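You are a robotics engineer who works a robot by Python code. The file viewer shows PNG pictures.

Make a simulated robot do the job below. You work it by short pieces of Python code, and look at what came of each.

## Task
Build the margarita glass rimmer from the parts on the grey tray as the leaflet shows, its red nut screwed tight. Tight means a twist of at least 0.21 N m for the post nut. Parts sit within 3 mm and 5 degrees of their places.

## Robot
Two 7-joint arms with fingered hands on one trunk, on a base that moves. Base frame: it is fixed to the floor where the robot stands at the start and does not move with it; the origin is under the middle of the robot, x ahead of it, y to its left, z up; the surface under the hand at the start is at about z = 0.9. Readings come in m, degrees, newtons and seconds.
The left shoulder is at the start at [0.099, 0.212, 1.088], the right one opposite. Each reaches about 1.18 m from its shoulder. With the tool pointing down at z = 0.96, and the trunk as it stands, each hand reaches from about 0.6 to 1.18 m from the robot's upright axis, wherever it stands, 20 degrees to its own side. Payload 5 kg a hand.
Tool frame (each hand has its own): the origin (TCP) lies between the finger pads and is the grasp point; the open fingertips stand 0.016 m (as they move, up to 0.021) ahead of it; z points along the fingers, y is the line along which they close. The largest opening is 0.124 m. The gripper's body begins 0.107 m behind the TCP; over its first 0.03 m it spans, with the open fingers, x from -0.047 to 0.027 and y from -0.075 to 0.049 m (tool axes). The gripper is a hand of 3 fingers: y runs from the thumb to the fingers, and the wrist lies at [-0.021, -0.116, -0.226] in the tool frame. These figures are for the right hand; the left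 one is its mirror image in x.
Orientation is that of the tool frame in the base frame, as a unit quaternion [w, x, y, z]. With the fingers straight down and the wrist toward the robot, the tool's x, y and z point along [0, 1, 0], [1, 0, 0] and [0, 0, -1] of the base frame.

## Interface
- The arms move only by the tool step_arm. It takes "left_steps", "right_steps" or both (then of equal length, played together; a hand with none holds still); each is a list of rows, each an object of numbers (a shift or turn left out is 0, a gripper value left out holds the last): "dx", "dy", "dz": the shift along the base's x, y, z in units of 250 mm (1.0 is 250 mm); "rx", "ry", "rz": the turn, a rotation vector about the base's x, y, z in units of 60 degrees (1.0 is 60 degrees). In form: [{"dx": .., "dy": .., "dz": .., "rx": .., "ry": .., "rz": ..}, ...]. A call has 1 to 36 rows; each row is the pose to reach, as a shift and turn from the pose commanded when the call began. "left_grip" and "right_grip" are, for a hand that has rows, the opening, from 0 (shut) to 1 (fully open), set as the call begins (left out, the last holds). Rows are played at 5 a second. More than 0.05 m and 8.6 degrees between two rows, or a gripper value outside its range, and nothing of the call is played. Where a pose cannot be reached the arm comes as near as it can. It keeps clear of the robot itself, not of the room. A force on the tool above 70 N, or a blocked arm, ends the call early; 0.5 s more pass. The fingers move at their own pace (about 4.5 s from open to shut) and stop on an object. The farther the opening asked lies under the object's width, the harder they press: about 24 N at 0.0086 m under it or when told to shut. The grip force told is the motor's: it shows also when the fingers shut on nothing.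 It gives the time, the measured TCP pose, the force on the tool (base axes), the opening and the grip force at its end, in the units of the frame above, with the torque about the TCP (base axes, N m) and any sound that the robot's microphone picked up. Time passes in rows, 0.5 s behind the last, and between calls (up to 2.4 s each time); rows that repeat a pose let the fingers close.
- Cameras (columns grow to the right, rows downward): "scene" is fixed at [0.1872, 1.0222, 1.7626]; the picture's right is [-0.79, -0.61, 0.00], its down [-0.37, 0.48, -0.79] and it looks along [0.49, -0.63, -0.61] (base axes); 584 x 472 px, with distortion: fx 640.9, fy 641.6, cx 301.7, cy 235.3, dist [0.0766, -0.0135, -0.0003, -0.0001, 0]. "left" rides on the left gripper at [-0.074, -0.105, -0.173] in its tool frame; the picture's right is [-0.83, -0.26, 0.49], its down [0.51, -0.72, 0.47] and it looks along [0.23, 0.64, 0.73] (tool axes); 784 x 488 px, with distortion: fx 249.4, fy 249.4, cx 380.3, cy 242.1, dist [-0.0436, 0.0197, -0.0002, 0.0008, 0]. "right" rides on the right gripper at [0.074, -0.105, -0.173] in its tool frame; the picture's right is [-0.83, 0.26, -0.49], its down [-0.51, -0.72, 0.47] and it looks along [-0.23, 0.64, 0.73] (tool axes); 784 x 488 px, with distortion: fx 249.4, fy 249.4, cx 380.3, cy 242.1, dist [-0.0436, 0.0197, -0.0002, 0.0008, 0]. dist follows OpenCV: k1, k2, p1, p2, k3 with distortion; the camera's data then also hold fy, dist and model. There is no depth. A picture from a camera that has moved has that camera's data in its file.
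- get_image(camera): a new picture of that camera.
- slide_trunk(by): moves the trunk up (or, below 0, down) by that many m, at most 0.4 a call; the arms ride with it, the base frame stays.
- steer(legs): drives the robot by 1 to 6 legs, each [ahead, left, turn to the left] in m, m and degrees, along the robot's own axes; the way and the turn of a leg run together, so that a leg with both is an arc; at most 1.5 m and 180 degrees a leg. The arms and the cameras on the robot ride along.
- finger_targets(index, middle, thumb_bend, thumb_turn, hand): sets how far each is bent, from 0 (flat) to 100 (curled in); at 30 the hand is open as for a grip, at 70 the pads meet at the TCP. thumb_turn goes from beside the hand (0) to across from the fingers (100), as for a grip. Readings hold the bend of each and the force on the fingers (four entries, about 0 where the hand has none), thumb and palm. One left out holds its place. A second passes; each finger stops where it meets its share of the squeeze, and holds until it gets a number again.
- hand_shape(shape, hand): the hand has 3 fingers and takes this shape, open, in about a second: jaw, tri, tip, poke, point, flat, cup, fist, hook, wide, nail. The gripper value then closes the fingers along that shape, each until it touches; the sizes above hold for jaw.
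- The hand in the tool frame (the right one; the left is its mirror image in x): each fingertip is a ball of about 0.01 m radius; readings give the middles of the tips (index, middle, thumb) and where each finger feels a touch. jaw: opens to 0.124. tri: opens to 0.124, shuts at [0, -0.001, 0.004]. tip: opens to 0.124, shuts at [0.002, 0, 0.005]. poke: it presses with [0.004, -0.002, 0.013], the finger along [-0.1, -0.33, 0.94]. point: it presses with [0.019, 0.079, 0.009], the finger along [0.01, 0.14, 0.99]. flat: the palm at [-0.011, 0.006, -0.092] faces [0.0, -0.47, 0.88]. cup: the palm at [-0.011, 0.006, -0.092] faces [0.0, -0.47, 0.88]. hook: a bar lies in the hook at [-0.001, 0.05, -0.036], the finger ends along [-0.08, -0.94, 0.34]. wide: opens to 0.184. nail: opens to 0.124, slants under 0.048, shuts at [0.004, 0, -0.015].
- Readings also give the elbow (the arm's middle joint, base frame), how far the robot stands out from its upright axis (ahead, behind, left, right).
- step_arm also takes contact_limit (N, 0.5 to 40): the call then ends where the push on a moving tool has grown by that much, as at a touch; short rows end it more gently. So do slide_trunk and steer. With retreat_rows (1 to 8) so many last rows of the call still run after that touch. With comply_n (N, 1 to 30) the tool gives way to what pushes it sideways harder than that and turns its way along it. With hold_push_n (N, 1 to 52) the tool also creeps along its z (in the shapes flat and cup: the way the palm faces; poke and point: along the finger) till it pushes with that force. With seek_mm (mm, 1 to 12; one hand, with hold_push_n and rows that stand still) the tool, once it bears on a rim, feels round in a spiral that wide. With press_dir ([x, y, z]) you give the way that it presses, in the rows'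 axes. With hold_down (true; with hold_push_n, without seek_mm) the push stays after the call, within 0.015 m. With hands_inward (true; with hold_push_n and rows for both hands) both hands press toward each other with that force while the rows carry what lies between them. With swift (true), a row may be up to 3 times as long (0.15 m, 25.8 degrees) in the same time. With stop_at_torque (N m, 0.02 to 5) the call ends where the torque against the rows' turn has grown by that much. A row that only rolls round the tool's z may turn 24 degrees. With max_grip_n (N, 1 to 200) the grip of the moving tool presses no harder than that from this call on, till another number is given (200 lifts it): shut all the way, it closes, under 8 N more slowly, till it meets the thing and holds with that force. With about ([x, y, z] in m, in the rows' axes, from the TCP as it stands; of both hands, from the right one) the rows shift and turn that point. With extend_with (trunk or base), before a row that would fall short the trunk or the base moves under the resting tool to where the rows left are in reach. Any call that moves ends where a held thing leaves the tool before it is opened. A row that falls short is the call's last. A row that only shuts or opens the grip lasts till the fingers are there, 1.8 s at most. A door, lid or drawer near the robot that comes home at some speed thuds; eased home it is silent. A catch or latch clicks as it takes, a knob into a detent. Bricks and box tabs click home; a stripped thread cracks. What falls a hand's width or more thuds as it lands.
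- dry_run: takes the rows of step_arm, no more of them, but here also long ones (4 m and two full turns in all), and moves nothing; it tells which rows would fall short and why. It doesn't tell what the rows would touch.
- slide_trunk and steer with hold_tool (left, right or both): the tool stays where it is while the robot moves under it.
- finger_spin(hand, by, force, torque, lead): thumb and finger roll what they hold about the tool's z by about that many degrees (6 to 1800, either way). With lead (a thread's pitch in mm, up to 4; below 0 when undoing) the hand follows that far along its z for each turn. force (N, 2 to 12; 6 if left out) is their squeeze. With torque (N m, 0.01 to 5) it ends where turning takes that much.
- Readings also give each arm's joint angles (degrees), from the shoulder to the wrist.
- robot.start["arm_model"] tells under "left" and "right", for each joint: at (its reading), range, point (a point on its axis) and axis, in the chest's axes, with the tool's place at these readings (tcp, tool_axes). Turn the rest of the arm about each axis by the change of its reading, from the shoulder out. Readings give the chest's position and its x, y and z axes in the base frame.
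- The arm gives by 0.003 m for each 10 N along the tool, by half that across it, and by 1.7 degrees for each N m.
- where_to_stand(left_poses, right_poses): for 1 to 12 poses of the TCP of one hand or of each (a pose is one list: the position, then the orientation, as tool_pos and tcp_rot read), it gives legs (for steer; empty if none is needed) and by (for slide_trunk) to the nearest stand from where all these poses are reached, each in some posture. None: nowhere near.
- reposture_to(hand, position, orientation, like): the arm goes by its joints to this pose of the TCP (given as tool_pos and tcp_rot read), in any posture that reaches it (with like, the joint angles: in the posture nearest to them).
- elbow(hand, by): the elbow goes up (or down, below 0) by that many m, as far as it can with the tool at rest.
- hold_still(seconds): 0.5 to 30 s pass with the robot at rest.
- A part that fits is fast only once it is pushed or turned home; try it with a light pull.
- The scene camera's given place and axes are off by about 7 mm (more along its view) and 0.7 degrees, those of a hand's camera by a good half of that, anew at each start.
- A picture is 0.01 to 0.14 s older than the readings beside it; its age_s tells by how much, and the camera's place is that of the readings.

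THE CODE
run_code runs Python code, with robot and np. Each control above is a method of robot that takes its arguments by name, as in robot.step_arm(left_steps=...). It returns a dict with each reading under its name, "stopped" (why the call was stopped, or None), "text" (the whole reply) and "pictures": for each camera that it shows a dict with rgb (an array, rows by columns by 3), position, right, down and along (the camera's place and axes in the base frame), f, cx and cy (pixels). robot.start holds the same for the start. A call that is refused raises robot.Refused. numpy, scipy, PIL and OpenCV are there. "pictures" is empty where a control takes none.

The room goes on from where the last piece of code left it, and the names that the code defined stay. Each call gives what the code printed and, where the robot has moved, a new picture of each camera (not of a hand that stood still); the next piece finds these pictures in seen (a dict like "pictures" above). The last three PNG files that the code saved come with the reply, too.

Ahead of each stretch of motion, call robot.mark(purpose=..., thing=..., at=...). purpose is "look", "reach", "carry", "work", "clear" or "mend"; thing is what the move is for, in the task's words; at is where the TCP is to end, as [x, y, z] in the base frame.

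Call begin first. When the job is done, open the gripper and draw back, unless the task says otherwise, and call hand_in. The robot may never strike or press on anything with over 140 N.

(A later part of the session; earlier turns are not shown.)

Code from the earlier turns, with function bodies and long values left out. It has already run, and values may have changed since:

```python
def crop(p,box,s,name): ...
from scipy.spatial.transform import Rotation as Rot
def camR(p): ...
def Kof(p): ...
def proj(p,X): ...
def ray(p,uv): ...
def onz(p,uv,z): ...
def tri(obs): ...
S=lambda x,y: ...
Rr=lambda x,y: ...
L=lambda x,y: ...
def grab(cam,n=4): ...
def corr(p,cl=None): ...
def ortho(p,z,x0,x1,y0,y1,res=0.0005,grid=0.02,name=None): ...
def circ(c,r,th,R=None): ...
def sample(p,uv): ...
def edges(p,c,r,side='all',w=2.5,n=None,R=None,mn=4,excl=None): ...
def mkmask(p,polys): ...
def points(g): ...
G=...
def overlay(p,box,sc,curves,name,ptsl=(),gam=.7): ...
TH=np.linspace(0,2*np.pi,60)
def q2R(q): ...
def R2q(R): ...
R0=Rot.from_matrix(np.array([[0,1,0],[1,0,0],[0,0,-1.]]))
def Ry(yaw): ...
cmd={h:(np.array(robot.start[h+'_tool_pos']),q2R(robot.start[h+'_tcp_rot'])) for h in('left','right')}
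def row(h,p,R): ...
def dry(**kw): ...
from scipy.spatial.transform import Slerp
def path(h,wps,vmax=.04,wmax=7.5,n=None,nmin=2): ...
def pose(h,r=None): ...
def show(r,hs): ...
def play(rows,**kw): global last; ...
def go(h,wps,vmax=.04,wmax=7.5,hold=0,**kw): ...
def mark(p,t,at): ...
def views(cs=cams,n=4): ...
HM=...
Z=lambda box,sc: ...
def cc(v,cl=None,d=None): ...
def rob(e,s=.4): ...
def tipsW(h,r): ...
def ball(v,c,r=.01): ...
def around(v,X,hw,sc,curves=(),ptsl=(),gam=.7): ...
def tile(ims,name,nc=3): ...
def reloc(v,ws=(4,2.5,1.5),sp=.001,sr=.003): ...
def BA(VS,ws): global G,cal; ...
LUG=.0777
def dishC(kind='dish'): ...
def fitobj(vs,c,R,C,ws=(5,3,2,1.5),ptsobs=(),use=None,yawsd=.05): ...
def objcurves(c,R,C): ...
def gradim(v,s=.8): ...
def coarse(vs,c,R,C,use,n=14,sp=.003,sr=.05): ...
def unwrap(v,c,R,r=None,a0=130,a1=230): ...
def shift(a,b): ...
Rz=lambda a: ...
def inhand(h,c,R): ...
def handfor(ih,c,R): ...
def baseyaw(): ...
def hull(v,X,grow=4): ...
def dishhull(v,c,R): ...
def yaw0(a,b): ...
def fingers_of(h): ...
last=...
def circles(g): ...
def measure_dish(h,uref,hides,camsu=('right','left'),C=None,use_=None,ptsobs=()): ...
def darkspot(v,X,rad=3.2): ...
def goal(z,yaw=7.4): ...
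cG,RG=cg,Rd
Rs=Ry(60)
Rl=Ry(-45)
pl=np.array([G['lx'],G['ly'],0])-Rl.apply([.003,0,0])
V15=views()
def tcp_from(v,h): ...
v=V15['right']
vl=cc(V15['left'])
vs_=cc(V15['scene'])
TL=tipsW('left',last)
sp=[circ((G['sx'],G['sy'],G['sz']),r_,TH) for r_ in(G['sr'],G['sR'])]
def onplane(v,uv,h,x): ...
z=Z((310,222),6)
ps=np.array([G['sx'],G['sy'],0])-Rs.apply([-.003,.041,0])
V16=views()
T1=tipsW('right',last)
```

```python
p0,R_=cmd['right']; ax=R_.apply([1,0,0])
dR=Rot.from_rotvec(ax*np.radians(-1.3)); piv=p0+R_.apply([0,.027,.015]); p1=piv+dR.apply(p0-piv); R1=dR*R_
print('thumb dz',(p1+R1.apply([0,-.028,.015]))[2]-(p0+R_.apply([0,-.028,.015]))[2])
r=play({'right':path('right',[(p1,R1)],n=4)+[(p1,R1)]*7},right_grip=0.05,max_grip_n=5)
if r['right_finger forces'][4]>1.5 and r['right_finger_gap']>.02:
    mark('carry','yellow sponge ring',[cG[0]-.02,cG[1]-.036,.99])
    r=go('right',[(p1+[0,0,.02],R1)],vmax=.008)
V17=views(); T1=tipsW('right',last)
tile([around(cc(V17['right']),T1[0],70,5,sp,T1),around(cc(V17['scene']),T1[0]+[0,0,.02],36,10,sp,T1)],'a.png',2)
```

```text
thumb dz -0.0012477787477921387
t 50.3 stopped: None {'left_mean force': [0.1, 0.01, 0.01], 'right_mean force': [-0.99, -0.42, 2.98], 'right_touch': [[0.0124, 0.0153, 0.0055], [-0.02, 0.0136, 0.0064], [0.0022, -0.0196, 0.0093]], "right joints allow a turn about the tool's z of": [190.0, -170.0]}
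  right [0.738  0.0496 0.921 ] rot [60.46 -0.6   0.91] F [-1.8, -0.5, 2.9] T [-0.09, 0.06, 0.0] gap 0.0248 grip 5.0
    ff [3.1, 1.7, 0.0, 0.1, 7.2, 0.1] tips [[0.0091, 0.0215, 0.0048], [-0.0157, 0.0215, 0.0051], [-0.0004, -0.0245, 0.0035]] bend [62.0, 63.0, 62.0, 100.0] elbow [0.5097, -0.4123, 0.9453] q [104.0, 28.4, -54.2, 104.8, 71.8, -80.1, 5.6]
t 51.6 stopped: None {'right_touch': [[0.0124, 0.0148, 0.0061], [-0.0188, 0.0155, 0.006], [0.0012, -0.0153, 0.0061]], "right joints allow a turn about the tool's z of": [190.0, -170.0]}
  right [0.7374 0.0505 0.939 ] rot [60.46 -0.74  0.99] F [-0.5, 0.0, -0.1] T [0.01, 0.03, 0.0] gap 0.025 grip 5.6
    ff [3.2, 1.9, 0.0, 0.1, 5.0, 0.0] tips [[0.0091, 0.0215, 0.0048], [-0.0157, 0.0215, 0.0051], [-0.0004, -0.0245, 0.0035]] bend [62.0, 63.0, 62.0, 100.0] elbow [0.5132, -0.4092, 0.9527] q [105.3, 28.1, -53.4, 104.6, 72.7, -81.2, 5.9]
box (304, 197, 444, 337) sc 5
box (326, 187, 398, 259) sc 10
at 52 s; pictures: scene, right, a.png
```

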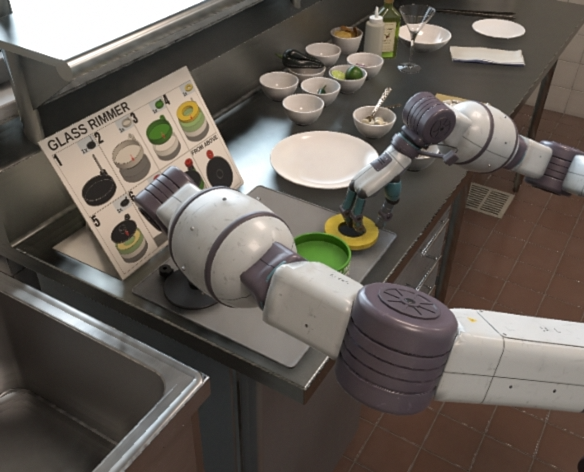

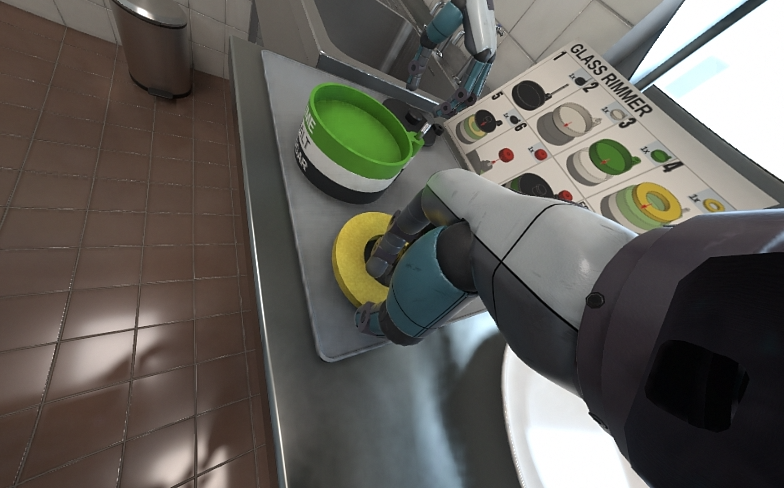

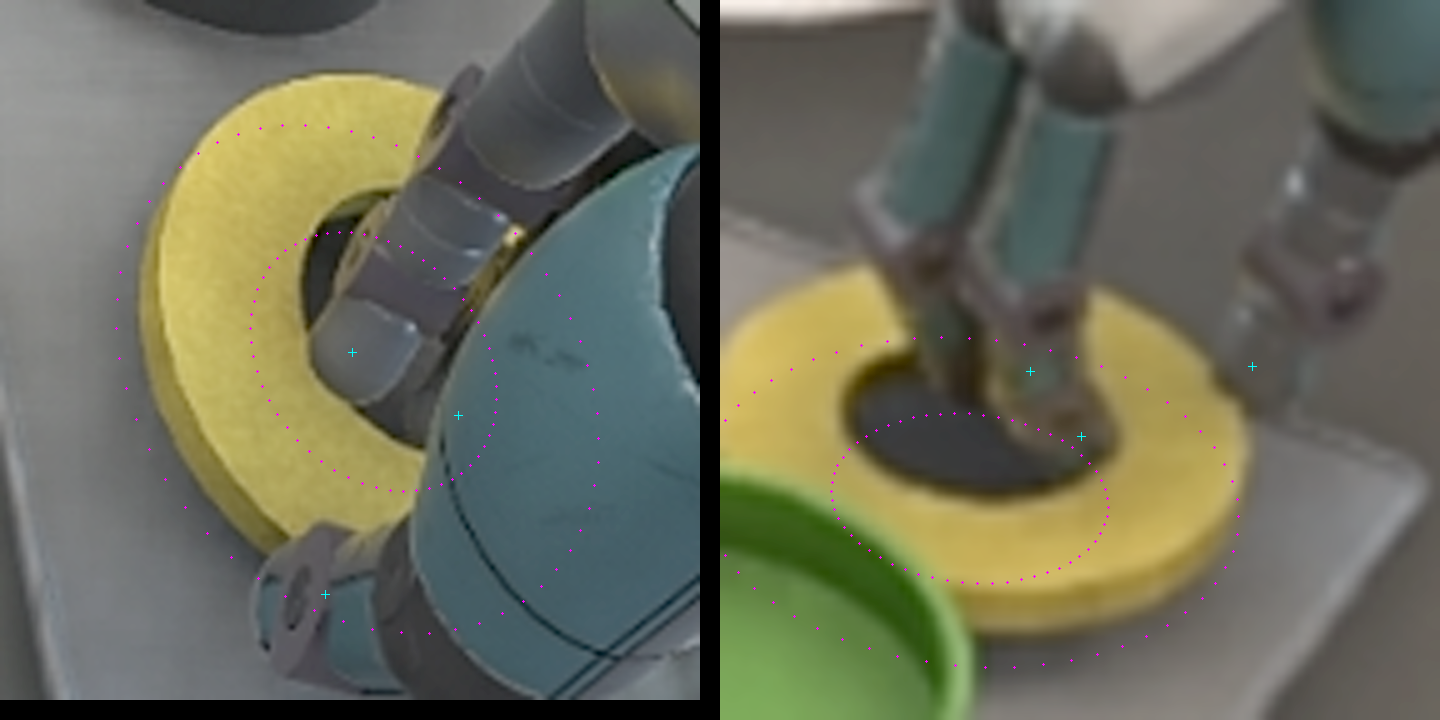

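```python
HMs=[[(352,330),(352,300),(375,295),(362,262),(390,205),(430,165),(784,205),(784,488),(600,488),(400,350)]]
HML=[[(412,345),(410,315),(385,310),(372,280),(395,265),(360,205),(320,162),(0,222),(0,488),(200,488),(370,368)]]
spC=[((0,0,0),G['sR'],'all'),((0,0,0),G['sr'],'all'),((0,0,-.010),G['sR'],'near')]
v=V17['right']; mkmask(v,HMs); STACK={'G':(cG,RG)}; v.update(objs='G',pts={}); reloc(v,(2.5,1.5),.0007,.002)
mkmask(V17['scene'],fingers_of('right')(V17['scene'])+[dishhull(V17['scene'],cG,RG)])
useS={'right':[0,1,2],'scene':[0,1,2],'left':[0,1,2]}
cs,Rsp=coarse([v,V17['scene']],np.array([G['sx'],G['sy'],.933]),Rz(0),spC,useS,n=6); cs,Rsp=fitobj([v,V17['scene']],cs,Rsp,spC,ws=(2,1.5,1.2),use=useS)
ih=inhand('right',cs,Rsp)
dirf=np.array([np.cos(np.radians(60)),np.sin(np.radians(60)),0]); Rt=Rot.from_rotvec(np.cross([0,0,1],dirf)*np.radians(8.5)); print('far edge dz',Rt.apply(dirf*.058)[2])
def sgoal(z): return np.r_[cG[:2],z]+dirf*.0008,Rt
hp,hR=handfor(ih,*sgoal(1.0)); p0,R_=cmd['right']; print(hp,(hR*R0.inv()).as_euler('zyx',degrees=True))
a=path('right',[(p0+[0,0,.04],R_),(np.r_[(p0*.85+hp*.15)[:2],1.015],Slerp([0,1],Rot.concatenate([R_,hR]))(.3)),(np.r_[(p0*.3+hp*.7)[:2],1.026],hR),(hp,hR)],vmax=.02)
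r=dry(right=a)
if 'every row is in reach' in r['text']:
    r=play({'right':a})
    V18=views()
```

```text
reloc right [-0.      0.0005 -0.0006 -0.0001 -0.0003 -0.    ] 12.0 222
[np.float64(-87.3), np.float64(-87.3), np.float64(-87.3), np.float64(-87.3), np.float64(-87.3), np.float64(-87.3)]
obj [0.7615 0.0823 0.9335] [ 0.01 -1.15  1.68] hole [0.8392 0.0823 0.935 ] sd [0.0003 0.0003 0.0005] [0.48 0.53 2.86] cost 3.9 126
far edge dz -0.008572945845517417
[0.7167 0.202  1.0136] [60.4204  4.5114 -7.9872]
every row is in reach
right fingertips at the last pose, as now bent (base frame): [[0.721, 0.224, 1.005], [0.741, 0.211, 1.005], [0.705, 0.18, 1.014]]
t 54.5 stopped: None {'right_touch': [[0.0114, 0.0146, 0.0055], [-0.0195, 0.0146, 0.0061], [0.0015, -0.0163, 0.006]], "right joints allow a turn about the tool's z of": [150.0, -100.0]}
  right [0.7174 0.2028 1.0122] rot [60.56  4.72 -8.02] F [-0.3, -0.3, -0.1] T [-0.02, 0.02, -0.02] gap 0.025 grip 5.4
    ff [3.3, 2.0, 0.0, 0.0, 4.9, 0.0] tips [[0.0091, 0.0215, 0.0048], [-0.0157, 0.0215, 0.0051], [-0.0004, -0.0245, 0.0035]] bend [62.0, 63.0, 62.0, 100.0] elbow [0.5733, -0.2458, 1.0458] q [118.5, 7.8, -59.4, 89.1, 73.4, -92.4, 14.6]
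at 55 s; pictures: scene, right
```

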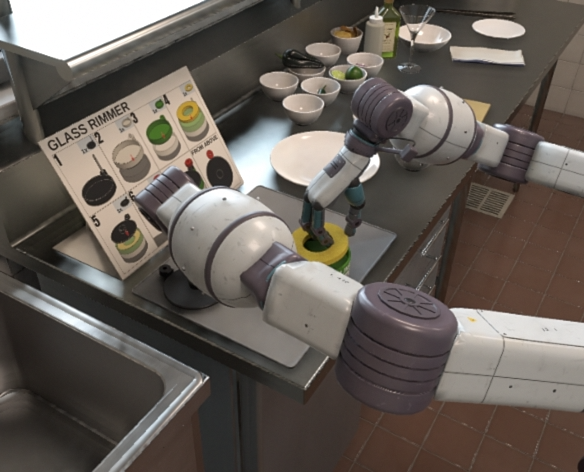

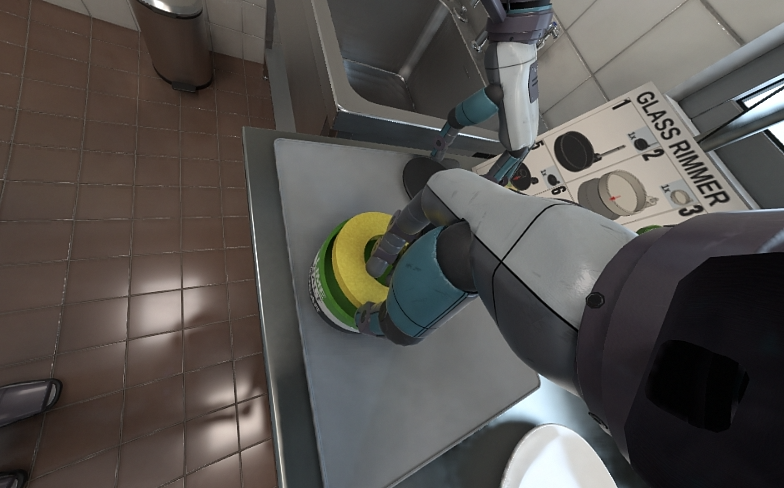

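```python
c_,R_=sgoal(1.0)
vl=V15['left']; mkmask(vl,HML+[[(575,0),(690,0),(670,60),(590,62)]]); vl.update(objs='Gl',pts={'nut':darkspot(vl,(G['nx'],G['ny'],G['nz']),4)[0]},close=True); reloc(vl,(4,2.5,1.5),.0007,.002)
V18['left']['d']=vl['d']; mkmask(V18['left'],HML+fingers_of('right')(V18['left']))
v=V18['right']; mkmask(v,HMs+[hull(v,np.concatenate(objcurves(c_,R_,spC)),3)]); v.update(objs='GB',pts={}); reloc(v,(2.5,1.5),.0007,.002); mkmask(v,HMs)
mkmask(V18['scene'],fingers_of('right')(V18['scene'])+[[(250,200),(296,228),(300,254),(362,278),(362,330),(250,330)]])
vs=list(V18.values()); cs,Rsp=coarse(vs,c_,R_,spC,useS,n=5); cs,Rsp=fitobj(vs,cs,Rsp,spC,ws=(2,1.5,1.2),use=useS); print(c_,R_.as_euler('zyx',degrees=True))
cv=objcurves(cs,Rsp,spC)+objcurves(cG,RG,dishC())[:3]
tile([around(cc(V18['right']),cs,80,4,cv),around(cc(V18['left']),cs,160,2,cv),around(cc(V18['scene']),cs,40,8,cv)],'a.png',2)
```

```text
reloc left [-0.0002 -0.      0.0001  0.0003 -0.0004  0.0004] 10.0 227
reloc right [ 0.0004  0.0004  0.0001  0.0006 -0.0006 -0.0001] 7.5 109
[np.float64(-151.6), np.float64(-151.5), np.float64(-151.5), np.float64(-151.5), np.float64(-151.5)]
obj [0.7402 0.2349 1.0008] [ 0.27  4.14 -7.43] hole [0.8177 0.2345 0.9952] sd [0.0001 0.0001 0.0001] [0.29 0.44 2.87] cost 15.0 279
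[0.7396 0.234  1.    ] [ 0.2733  4.2383 -7.3747]
box (310, 180, 470, 340) sc 4
box (464, 0, 784, 320) sc 2
box (277, 201, 357, 281) sc 8
at 55 s; pictures: a.png
```

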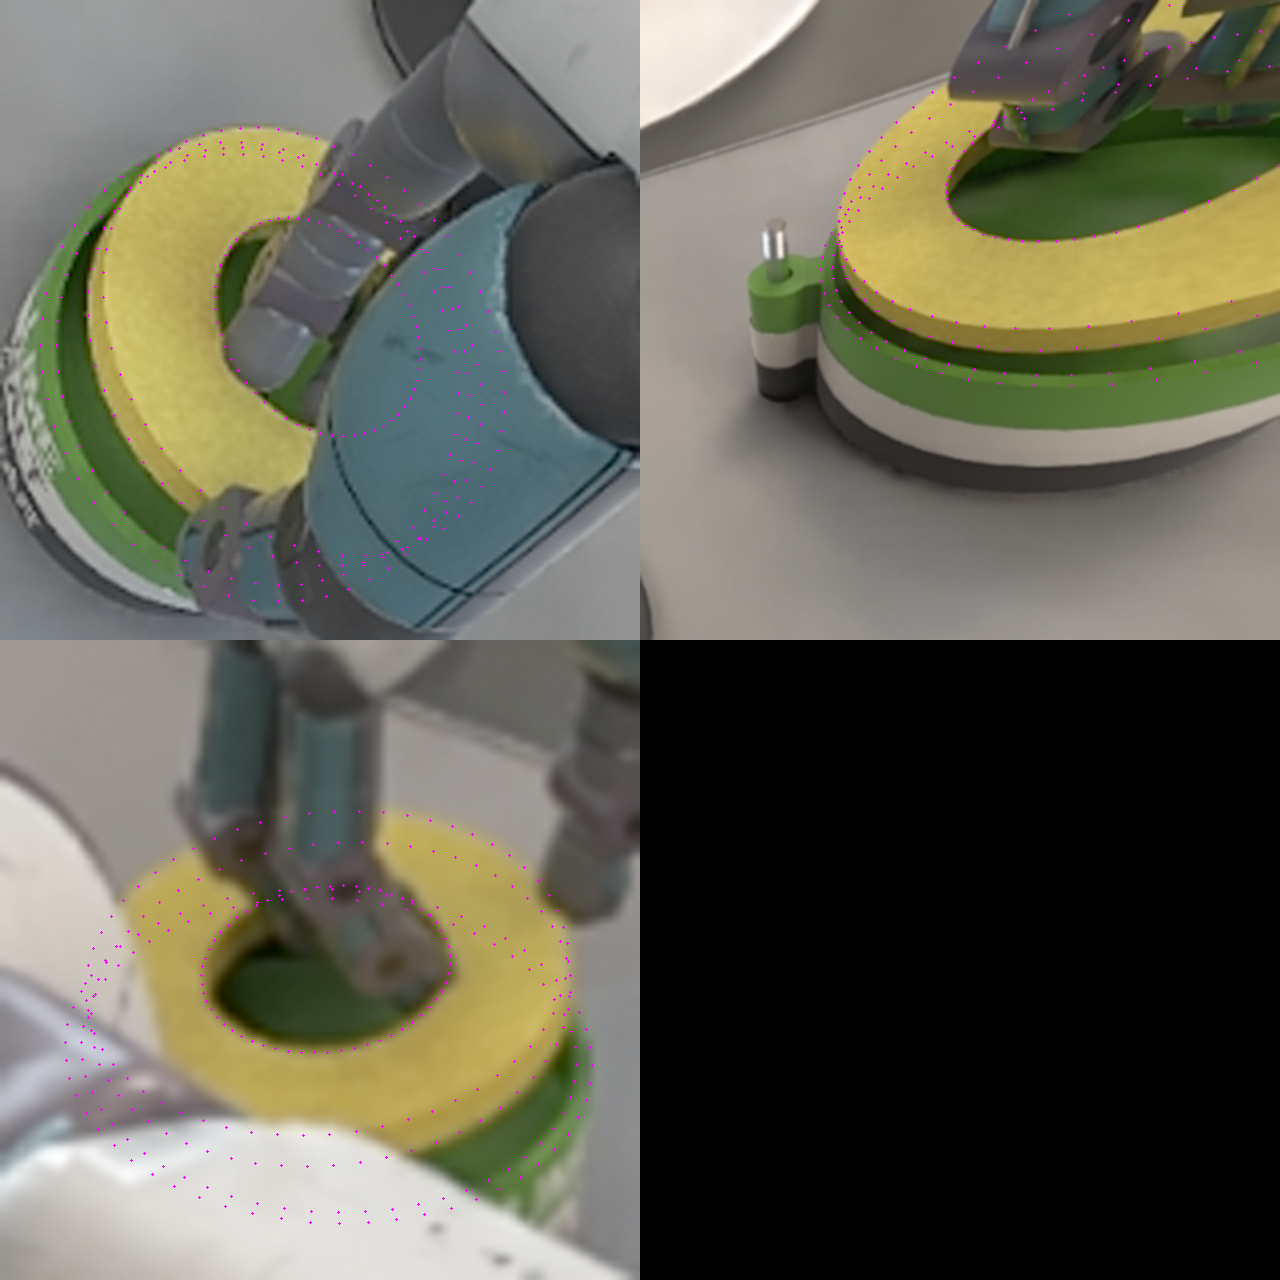

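```python
ih=inhand('right',cs,Rsp)
r=play({'right':[handfor(ih,*sgoal(z)) for z in(.997,.993,.989,.985,.982,.979,.977,.9753)]},contact_limit=2.0)
V19=views(('right','left'),2)
if cmd['right'][0][2]<handfor(ih,*sgoal(.9785))[0][2]:
    mark('clear','yellow sponge ring',cmd['right'][0]+[0,0,.05])
    r=play({'right':[cmd['right']]*2},right_grip=.24)
V20=views(('right','left'),2)
tile([around(cc(V[c]),cG,hw,s_) for V in(V19,V20) for c,hw,s_ in(('right',80,4),('left',160,2))],'a.png',2)
```

```text
t 56.4 stopped: None {'right_touch': [[0.0122, 0.0153, 0.0065], [-0.0198, 0.0148, 0.0055], [0.0016, -0.0162, 0.0061]], "right joints allow a turn about the tool's z of": [160.0, -110.0]}
  right [0.7176 0.2003 0.9876] rot [60.55  4.7  -7.91] F [0.2, -0.5, -0.2] T [0.01, 0.02, 0.02] gap 0.025 grip 5.2
    ff [3.3, 2.0, 0.0, 0.0, 4.9, 0.1] tips [[0.0091, 0.0215, 0.0048], [-0.0157, 0.0215, 0.0051], [-0.0004, -0.0245, 0.0035]] bend [62.0, 63.0, 62.0, 100.0] elbow [0.5745, -0.2544, 1.0298] q [116.9, 8.8, -60.8, 90.4, 72.5, -90.6, 14.7]
t 58.2 stopped: None {'left_mean force': [-0.07, 0.23, -0.02], 'right_mean force': [-0.3, -0.04, 0.12], "right joints allow a turn about the tool's z of": [160.0, -110.0]}
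  right [0.7176 0.2004 0.9879] rot [60.55  4.7  -7.91] F [-0.8, -0.4, 0.9] T [-0.02, 0.0, -0.02] gap 0.0409 grip 0.0
    ff [0.1, 0.0, 0.0, 0.1, 0.1, 0.1] tips [[0.0077, 0.0327, 0.0039], [-0.0163, 0.0313, 0.005], [0.0002, -0.0335, 0.0038]] bend [55.0, 55.0, 56.0, 100.0] elbow [0.5745, -0.2544, 1.0298] q [116.9, 8.8, -60.8, 90.4, 72.5, -90.6, 14.7]
box (310, 179, 470, 339) sc 4
box (464, 0, 784, 320) sc 2
box (310, 179, 470, 339) sc 4
box (464, 0, 784, 320) sc 2
at 58 s; pictures: scene, right, a.png
```

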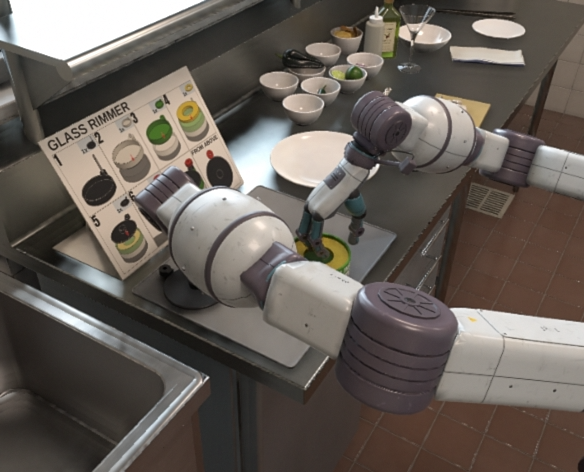

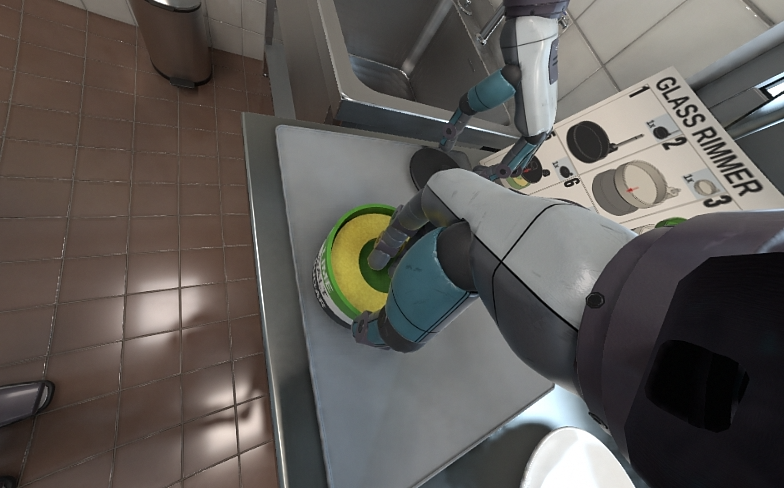

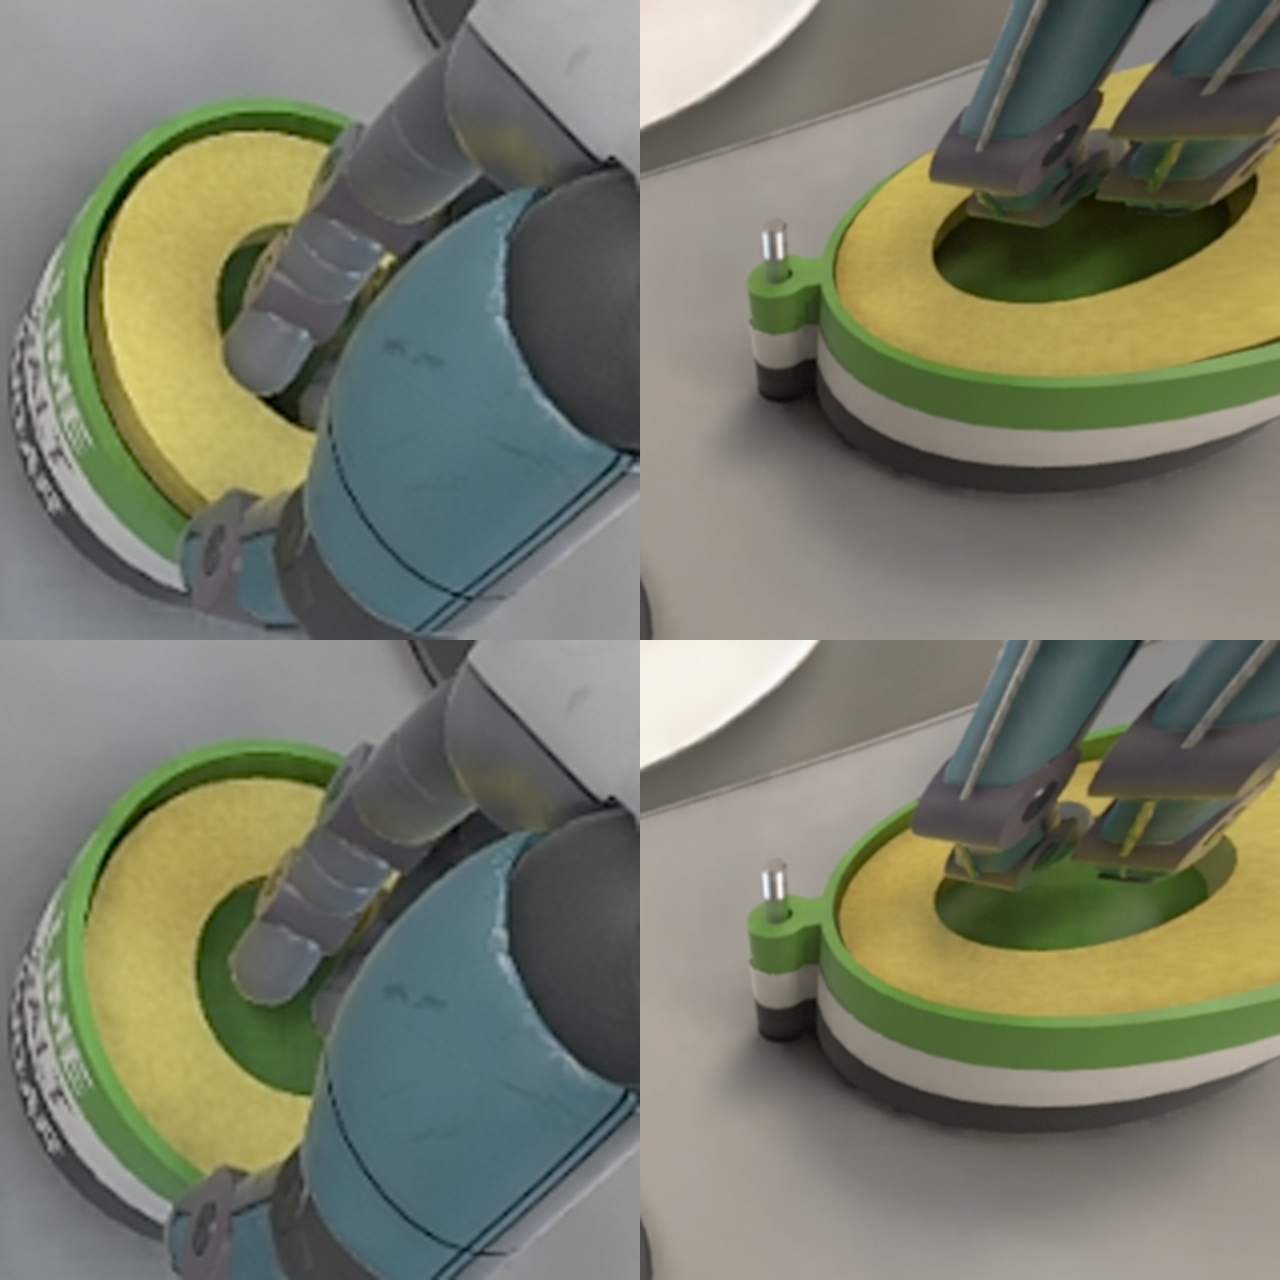

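```python
p0,R_=cmd['right']; pR=np.array([.945,.13,1.0]); Rn=Ry(70)
a=path('right',[(p0+[.002,-.005,.035],R_),(np.array([.79,.14,1.035]),Ry(64)),(pR,Rn)],vmax=.03)
b=path('left',[(pl+[0,0,.938],Rl)],n=len(a))
mark('reach','lid',pl+[0,0,.929])
r=play({'right':a,'left':b})
V21=views(); TL=tipsW('left',last)
kn=[circ((G['lx'],G['ly'],z),.0135,TH[::2]) for z in(.912,.927)]
tile([around(cc(V21['right']),(G['lx'],G['ly'],.925),40,9,kn,TL),around(cc(V21['left']),(G['lx'],G['ly'],.925),60,6,kn,TL)],'a.png',2)
```

```text
t 61.1 stopped: None {"left joints allow a turn about the tool's z of": [60.0, -150.0], "right joints allow a turn about the tool's z of": [140.0, -20.0]}
  right [0.9447 0.13   0.9991] rot [70.19  0.25 -0.07] F [-0.6, -0.1, 0.3] T [-0.01, -0.02, -0.01] gap 0.0409 grip 0.1
    ff [0.0, 0.0, 0.0, 0.0, 0.0, 0.1] tips [[0.0077, 0.0327, 0.0039], [-0.0163, 0.0313, 0.005], [0.0002, -0.0335, 0.0038]] bend [55.0, 55.0, 56.0, 100.0] elbow [0.5799, -0.2127, 1.0718] q [121.7, 3.5, -53.7, 48.1, 80.3, -81.1, -30.5]
  left [0.9007 0.4035 0.9387] rot [-44.82  -0.19  -0.17] F [0.1, 0.0, 0.4] T [0.02, 0.03, 0.03] gap 0.0455 grip 0.1
    ff [0.0, 0.1, 0.0, 0.0, 0.0, 0.1] tips [[-0.0091, 0.0322, 0.0061], [0.0149, 0.0327, 0.0059], [0.0006, -0.034, 0.0041]] bend [55.0, 55.0, 55.0, 100.0] elbow [0.3954, 0.5647, 1.2151] q [-27.1, 129.0, 53.3, 70.6, 135.1, -51.5, -42.3]
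box (290, 98, 370, 178) sc 9
box (324, 240, 444, 360) sc 6
at 61 s; pictures: scene, right, left, a.png
```

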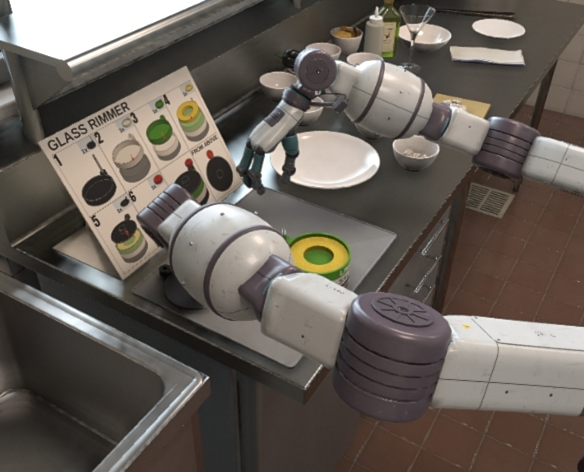

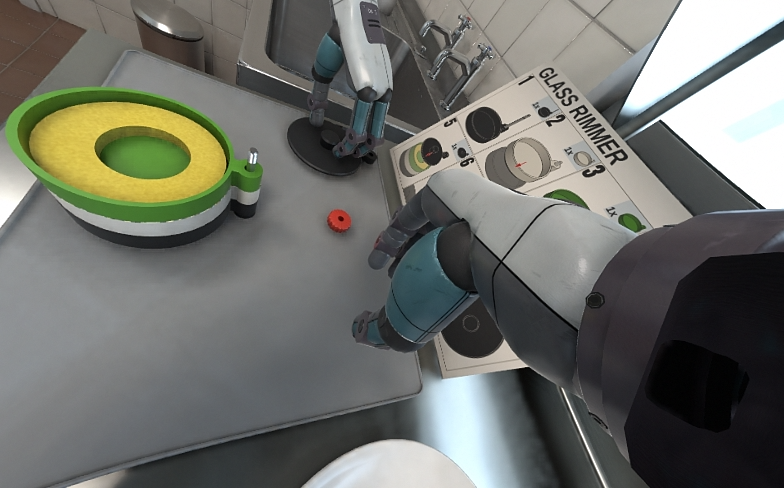

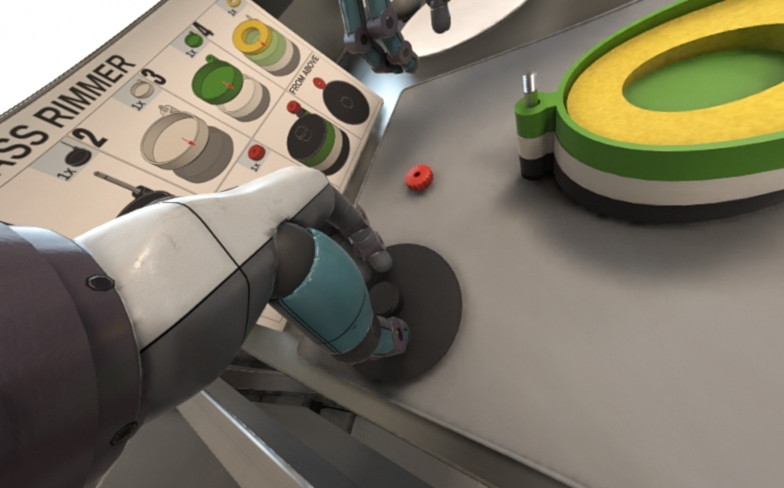

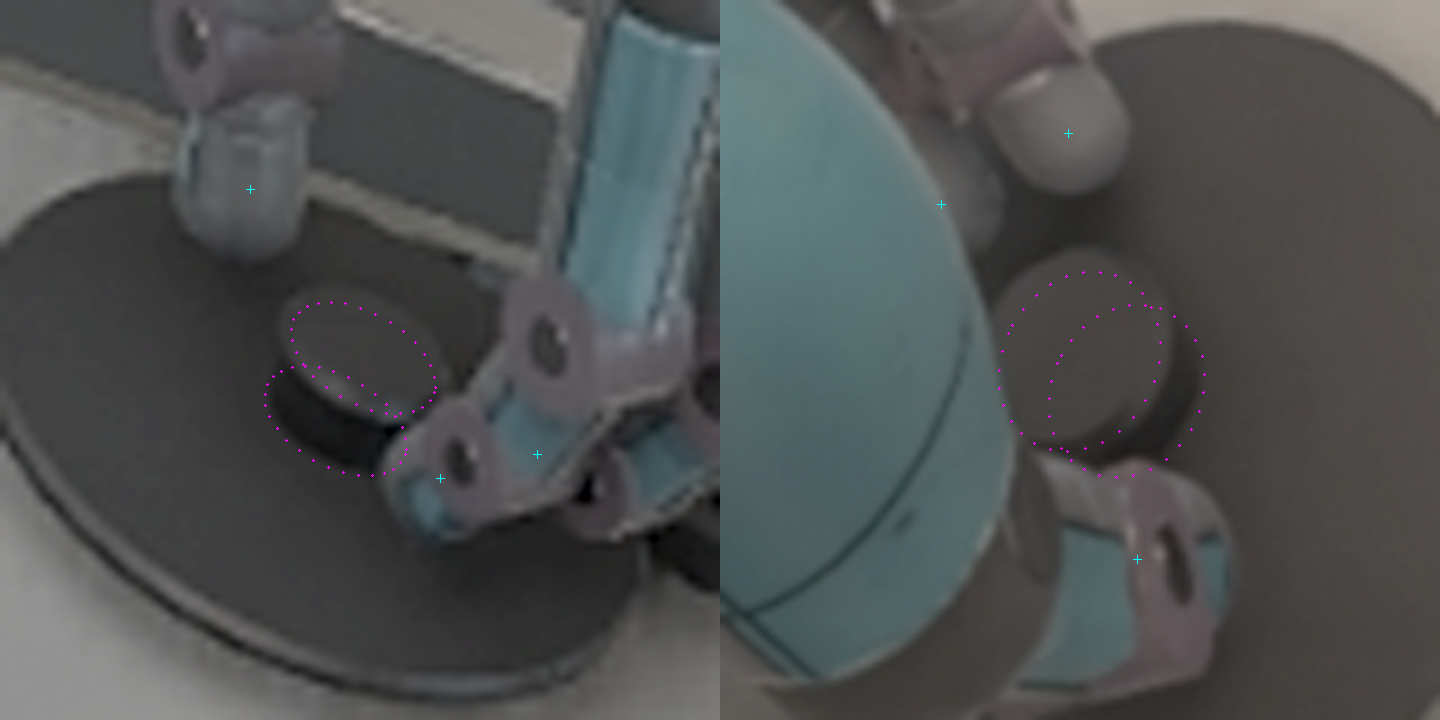

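```python
HMs2=[[(348,340),(348,305),(385,300),(362,262),(390,205),(430,165),(784,205),(784,488),(600,488),(400,358)]]
v=V21['right']; mkmask(v,HMs2+fingers_of('left')(v)); v.update(objs='GBl',pts={'nut':darkspot(v,(G['nx'],G['ny'],G['nz']),4)[0]},close=True); reloc(v,(3,2,1.5),.0007,.002)
v=V21['left']; mkmask(v,HML); v.update(objs='GBl',pts={'nut':darkspot(v,(G['nx'],G['ny'],G['nz']),4)[0]},close=True); reloc(v,(3,2,1.5),.0007,.002)
vs=[V21['right'],V21['left']]
cS,RS=fitobj(vs,np.r_[cG[:2],.9665],Rz(0),[((0,0,0),G['sr'],'all')],ws=(4,2,1.5)); print('green',cG)
tile([around(cc(v),(G['px'],G['py'],.985),24,14,[circ((G['px'],G['py'],G['pz']),.003,TH[::4]),circ((G['px'],G['py'],.9752),.004,TH[::4])],[(G['px'],G['py'],G['pz'])]) for v in vs],'a.png',2)
r=play({'left':[(pl+[0,0,z],Rl) for z in(.935,.9325,.931,.9297)]},contact_limit=2.0,left_grip=.22)
r=play({'left':[cmd['left']]*10},left_grip=0.05,max_grip_n=12)
```

```text
reloc right [ 0.0002 -0.0004 -0.0003 -0.0002  0.0003  0.0008] 12.0 353
reloc left [-0.0005  0.0005 -0.0004  0.0009 -0.0007  0.0012] 11.0 214
obj [0.7389 0.2315 0.9672] [ 1.86 -0.07  0.09] hole [0.8165 0.234  0.9673] sd [0.0001 0.0001 0.0001] [0.14 0.2  1.27] cost 2.2 184
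green [0.7392 0.2333 0.9752]
box (227, 137, 275, 185) sc 14
box (506, 67, 554, 115) sc 14
t 62.6 stopped: stopped in row 4 (left hand): the force on the tool changed by as much as was asked; the commanded pose now lies on the row's line, as far along as the tool got {'left_touch': [None, None, [-0.0045, -0.0348, 0.0161]], "left joints allow a turn about the tool's z of": [60.0, -150.0], 'stopped in row 4 (left hand)': "the force on the tool changed by as much as was asked; the commanded pose now lies on the row's line, as far along as the tool got"}
  left [0.8998 0.4034 0.9324] rot [-44.82  -0.19  -0.17] F [0.6, 1.0, 0.8] T [0.02, -0.02, 0.02] gap 0.0421 grip 0.1
    ff [0.1, 0.0, 0.0, 0.1, 0.4, 0.0] tips [[-0.0089, 0.0302, 0.005], [0.0159, 0.0299, 0.0051], [-0.0003, -0.0312, 0.0024]] bend [57.0, 57.0, 56.0, 100.0] elbow [0.399, 0.5653, 1.2117] q [-27.6, 129.0, 53.3, 70.7, 135.1, -51.0, -42.4]
t 65.3 stopped: None {'left_mean force': [0.22, 0.22, 0.7], 'left_touch': [[-0.0056, 0.0142, 0.0036], [0.0107, 0.0142, 0.0038], [0.0003, -0.0181, 0.0048]], 'right_mean force': [-0.01, 0.01, -0.01], "left joints allow a turn about the tool's z of": [60.0, -150.0]}
  left [0.8998 0.4034 0.9326] rot [-44.82  -0.19  -0.17] F [0.8, -0.4, 1.1] T [0.06, 0.01, 0.01] gap 0.0234 grip 8.7
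    ff [4.3, 3.0, 0.1, 0.0, 8.8, 0.0] tips [[-0.0088, 0.0209, 0.0051], [0.0151, 0.0209, 0.0046], [-0.0007, -0.023, 0.0037]] bend [63.0, 62.0, 62.0, 100.0] elbow [0.399, 0.5653, 1.2117] q [-27.6, 129.0, 53.3, 70.7, 135.1, -51.0, -42.4]
at 65 s; pictures: scene, left, a.png
```

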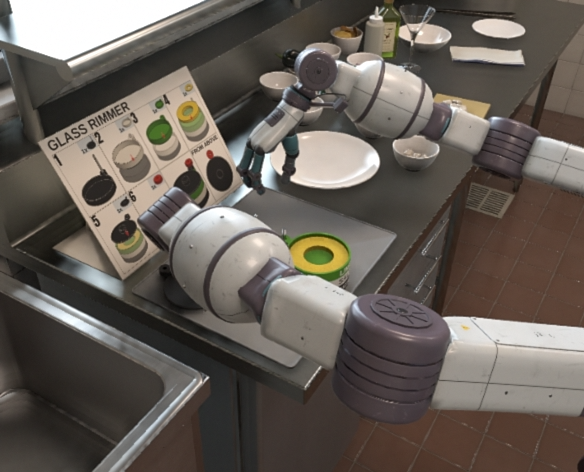

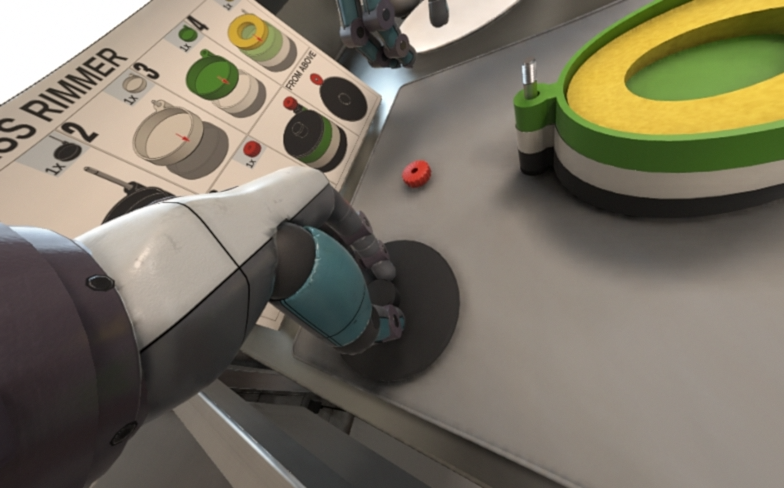

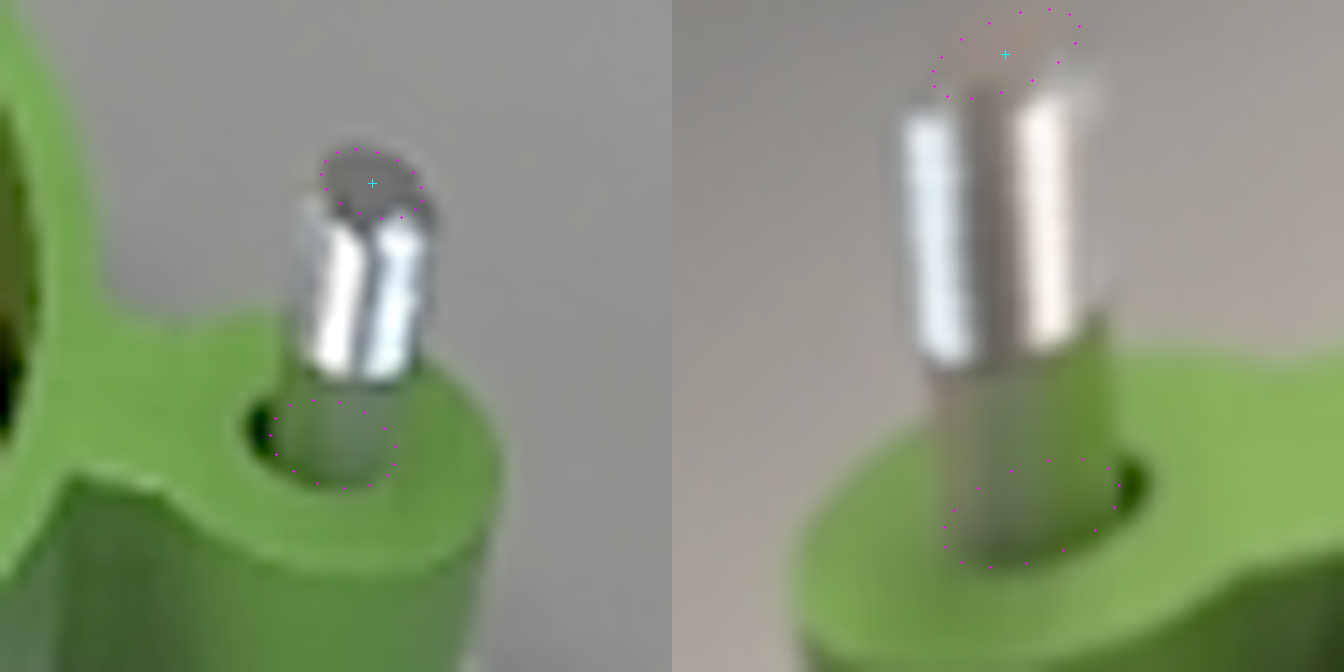

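```python
cl0=np.array([G['lx'],G['ly'],G['lz']]); Rl0=Rz(yaw0('l','lh')); ih=inhand('left',cl0,Rl0)
hp,hR=handfor(ih,*goal(1.017)); p0,R_=cmd['left']
mark('carry','lid',handfor(ih,*goal(.979))[0])
r=go('left',[(p0+[0,0,.035],R_),(np.r_[(p0*.7+hp*.3)[:2],1.04],hR),(np.r_[(p0*.35+hp*.65)[:2],1.052],hR),(np.r_[(p0*.06+hp*.94)[:2],1.045],hR),(hp,hR)],vmax=.024)
LH=G['lhz']-G['lz']
lidC=[((0,0,0),G['lR'],'far'),((0,0,-.0038),G['Ro'],'near'),((LUG,0,-.0038),G['lr'],'near'),((LUG,0,LH),G['hr'],'all'),((LUG,0,LH),G['lr'],'far')]
V22=views(); V22['right']['d']=V21['right']['d']
c_,R_=goal(1.017); cv=objcurves(c_,R_,lidC)
tile([around(cc(V22['right']),c_,150,3,cv),around(cc(V22['right']),c_+[.077,.01,-.01],45,10,cv),around(cc(V22['left']),c_,90,5,cv),around(cc(V22['scene']),c_+[.06,0,0],30,15,cv)],'a.png',2)
```

```text
t 68.7 stopped: None {'left_touch': [[-0.005, 0.0151, 0.0034], [0.0127, 0.0148, 0.0031], [0.0009, -0.016, 0.0029]], "left joints allow a turn about the tool's z of": [130.0, -140.0]}
  left [0.7369 0.2312 1.0351] rot [-45.33  -0.34  -0.23] F [0.3, -0.6, -0.9] T [-0.02, 0.01, -0.01] gap 0.0251 grip 11.6
    ff [7.0, 3.9, 0.0, 0.1, 11.7, 0.0] tips [[-0.0076, 0.0199, 0.0038], [0.0162, 0.0211, 0.0043], [0.0004, -0.0226, 0.0031]] bend [64.0, 63.0, 61.0, 100.0] elbow [0.3105, 0.5861, 1.2998] q [-3.9, 125.6, 46.1, 106.6, 120.2, -45.7, -7.7]
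box (0, 0, 300, 300) sc 3
box (208, 98, 298, 188) sc 10
box (296, 209, 476, 389) sc 5
box (264, 192, 324, 252) sc 15
at 69 s; pictures: scene, left, a.png
```

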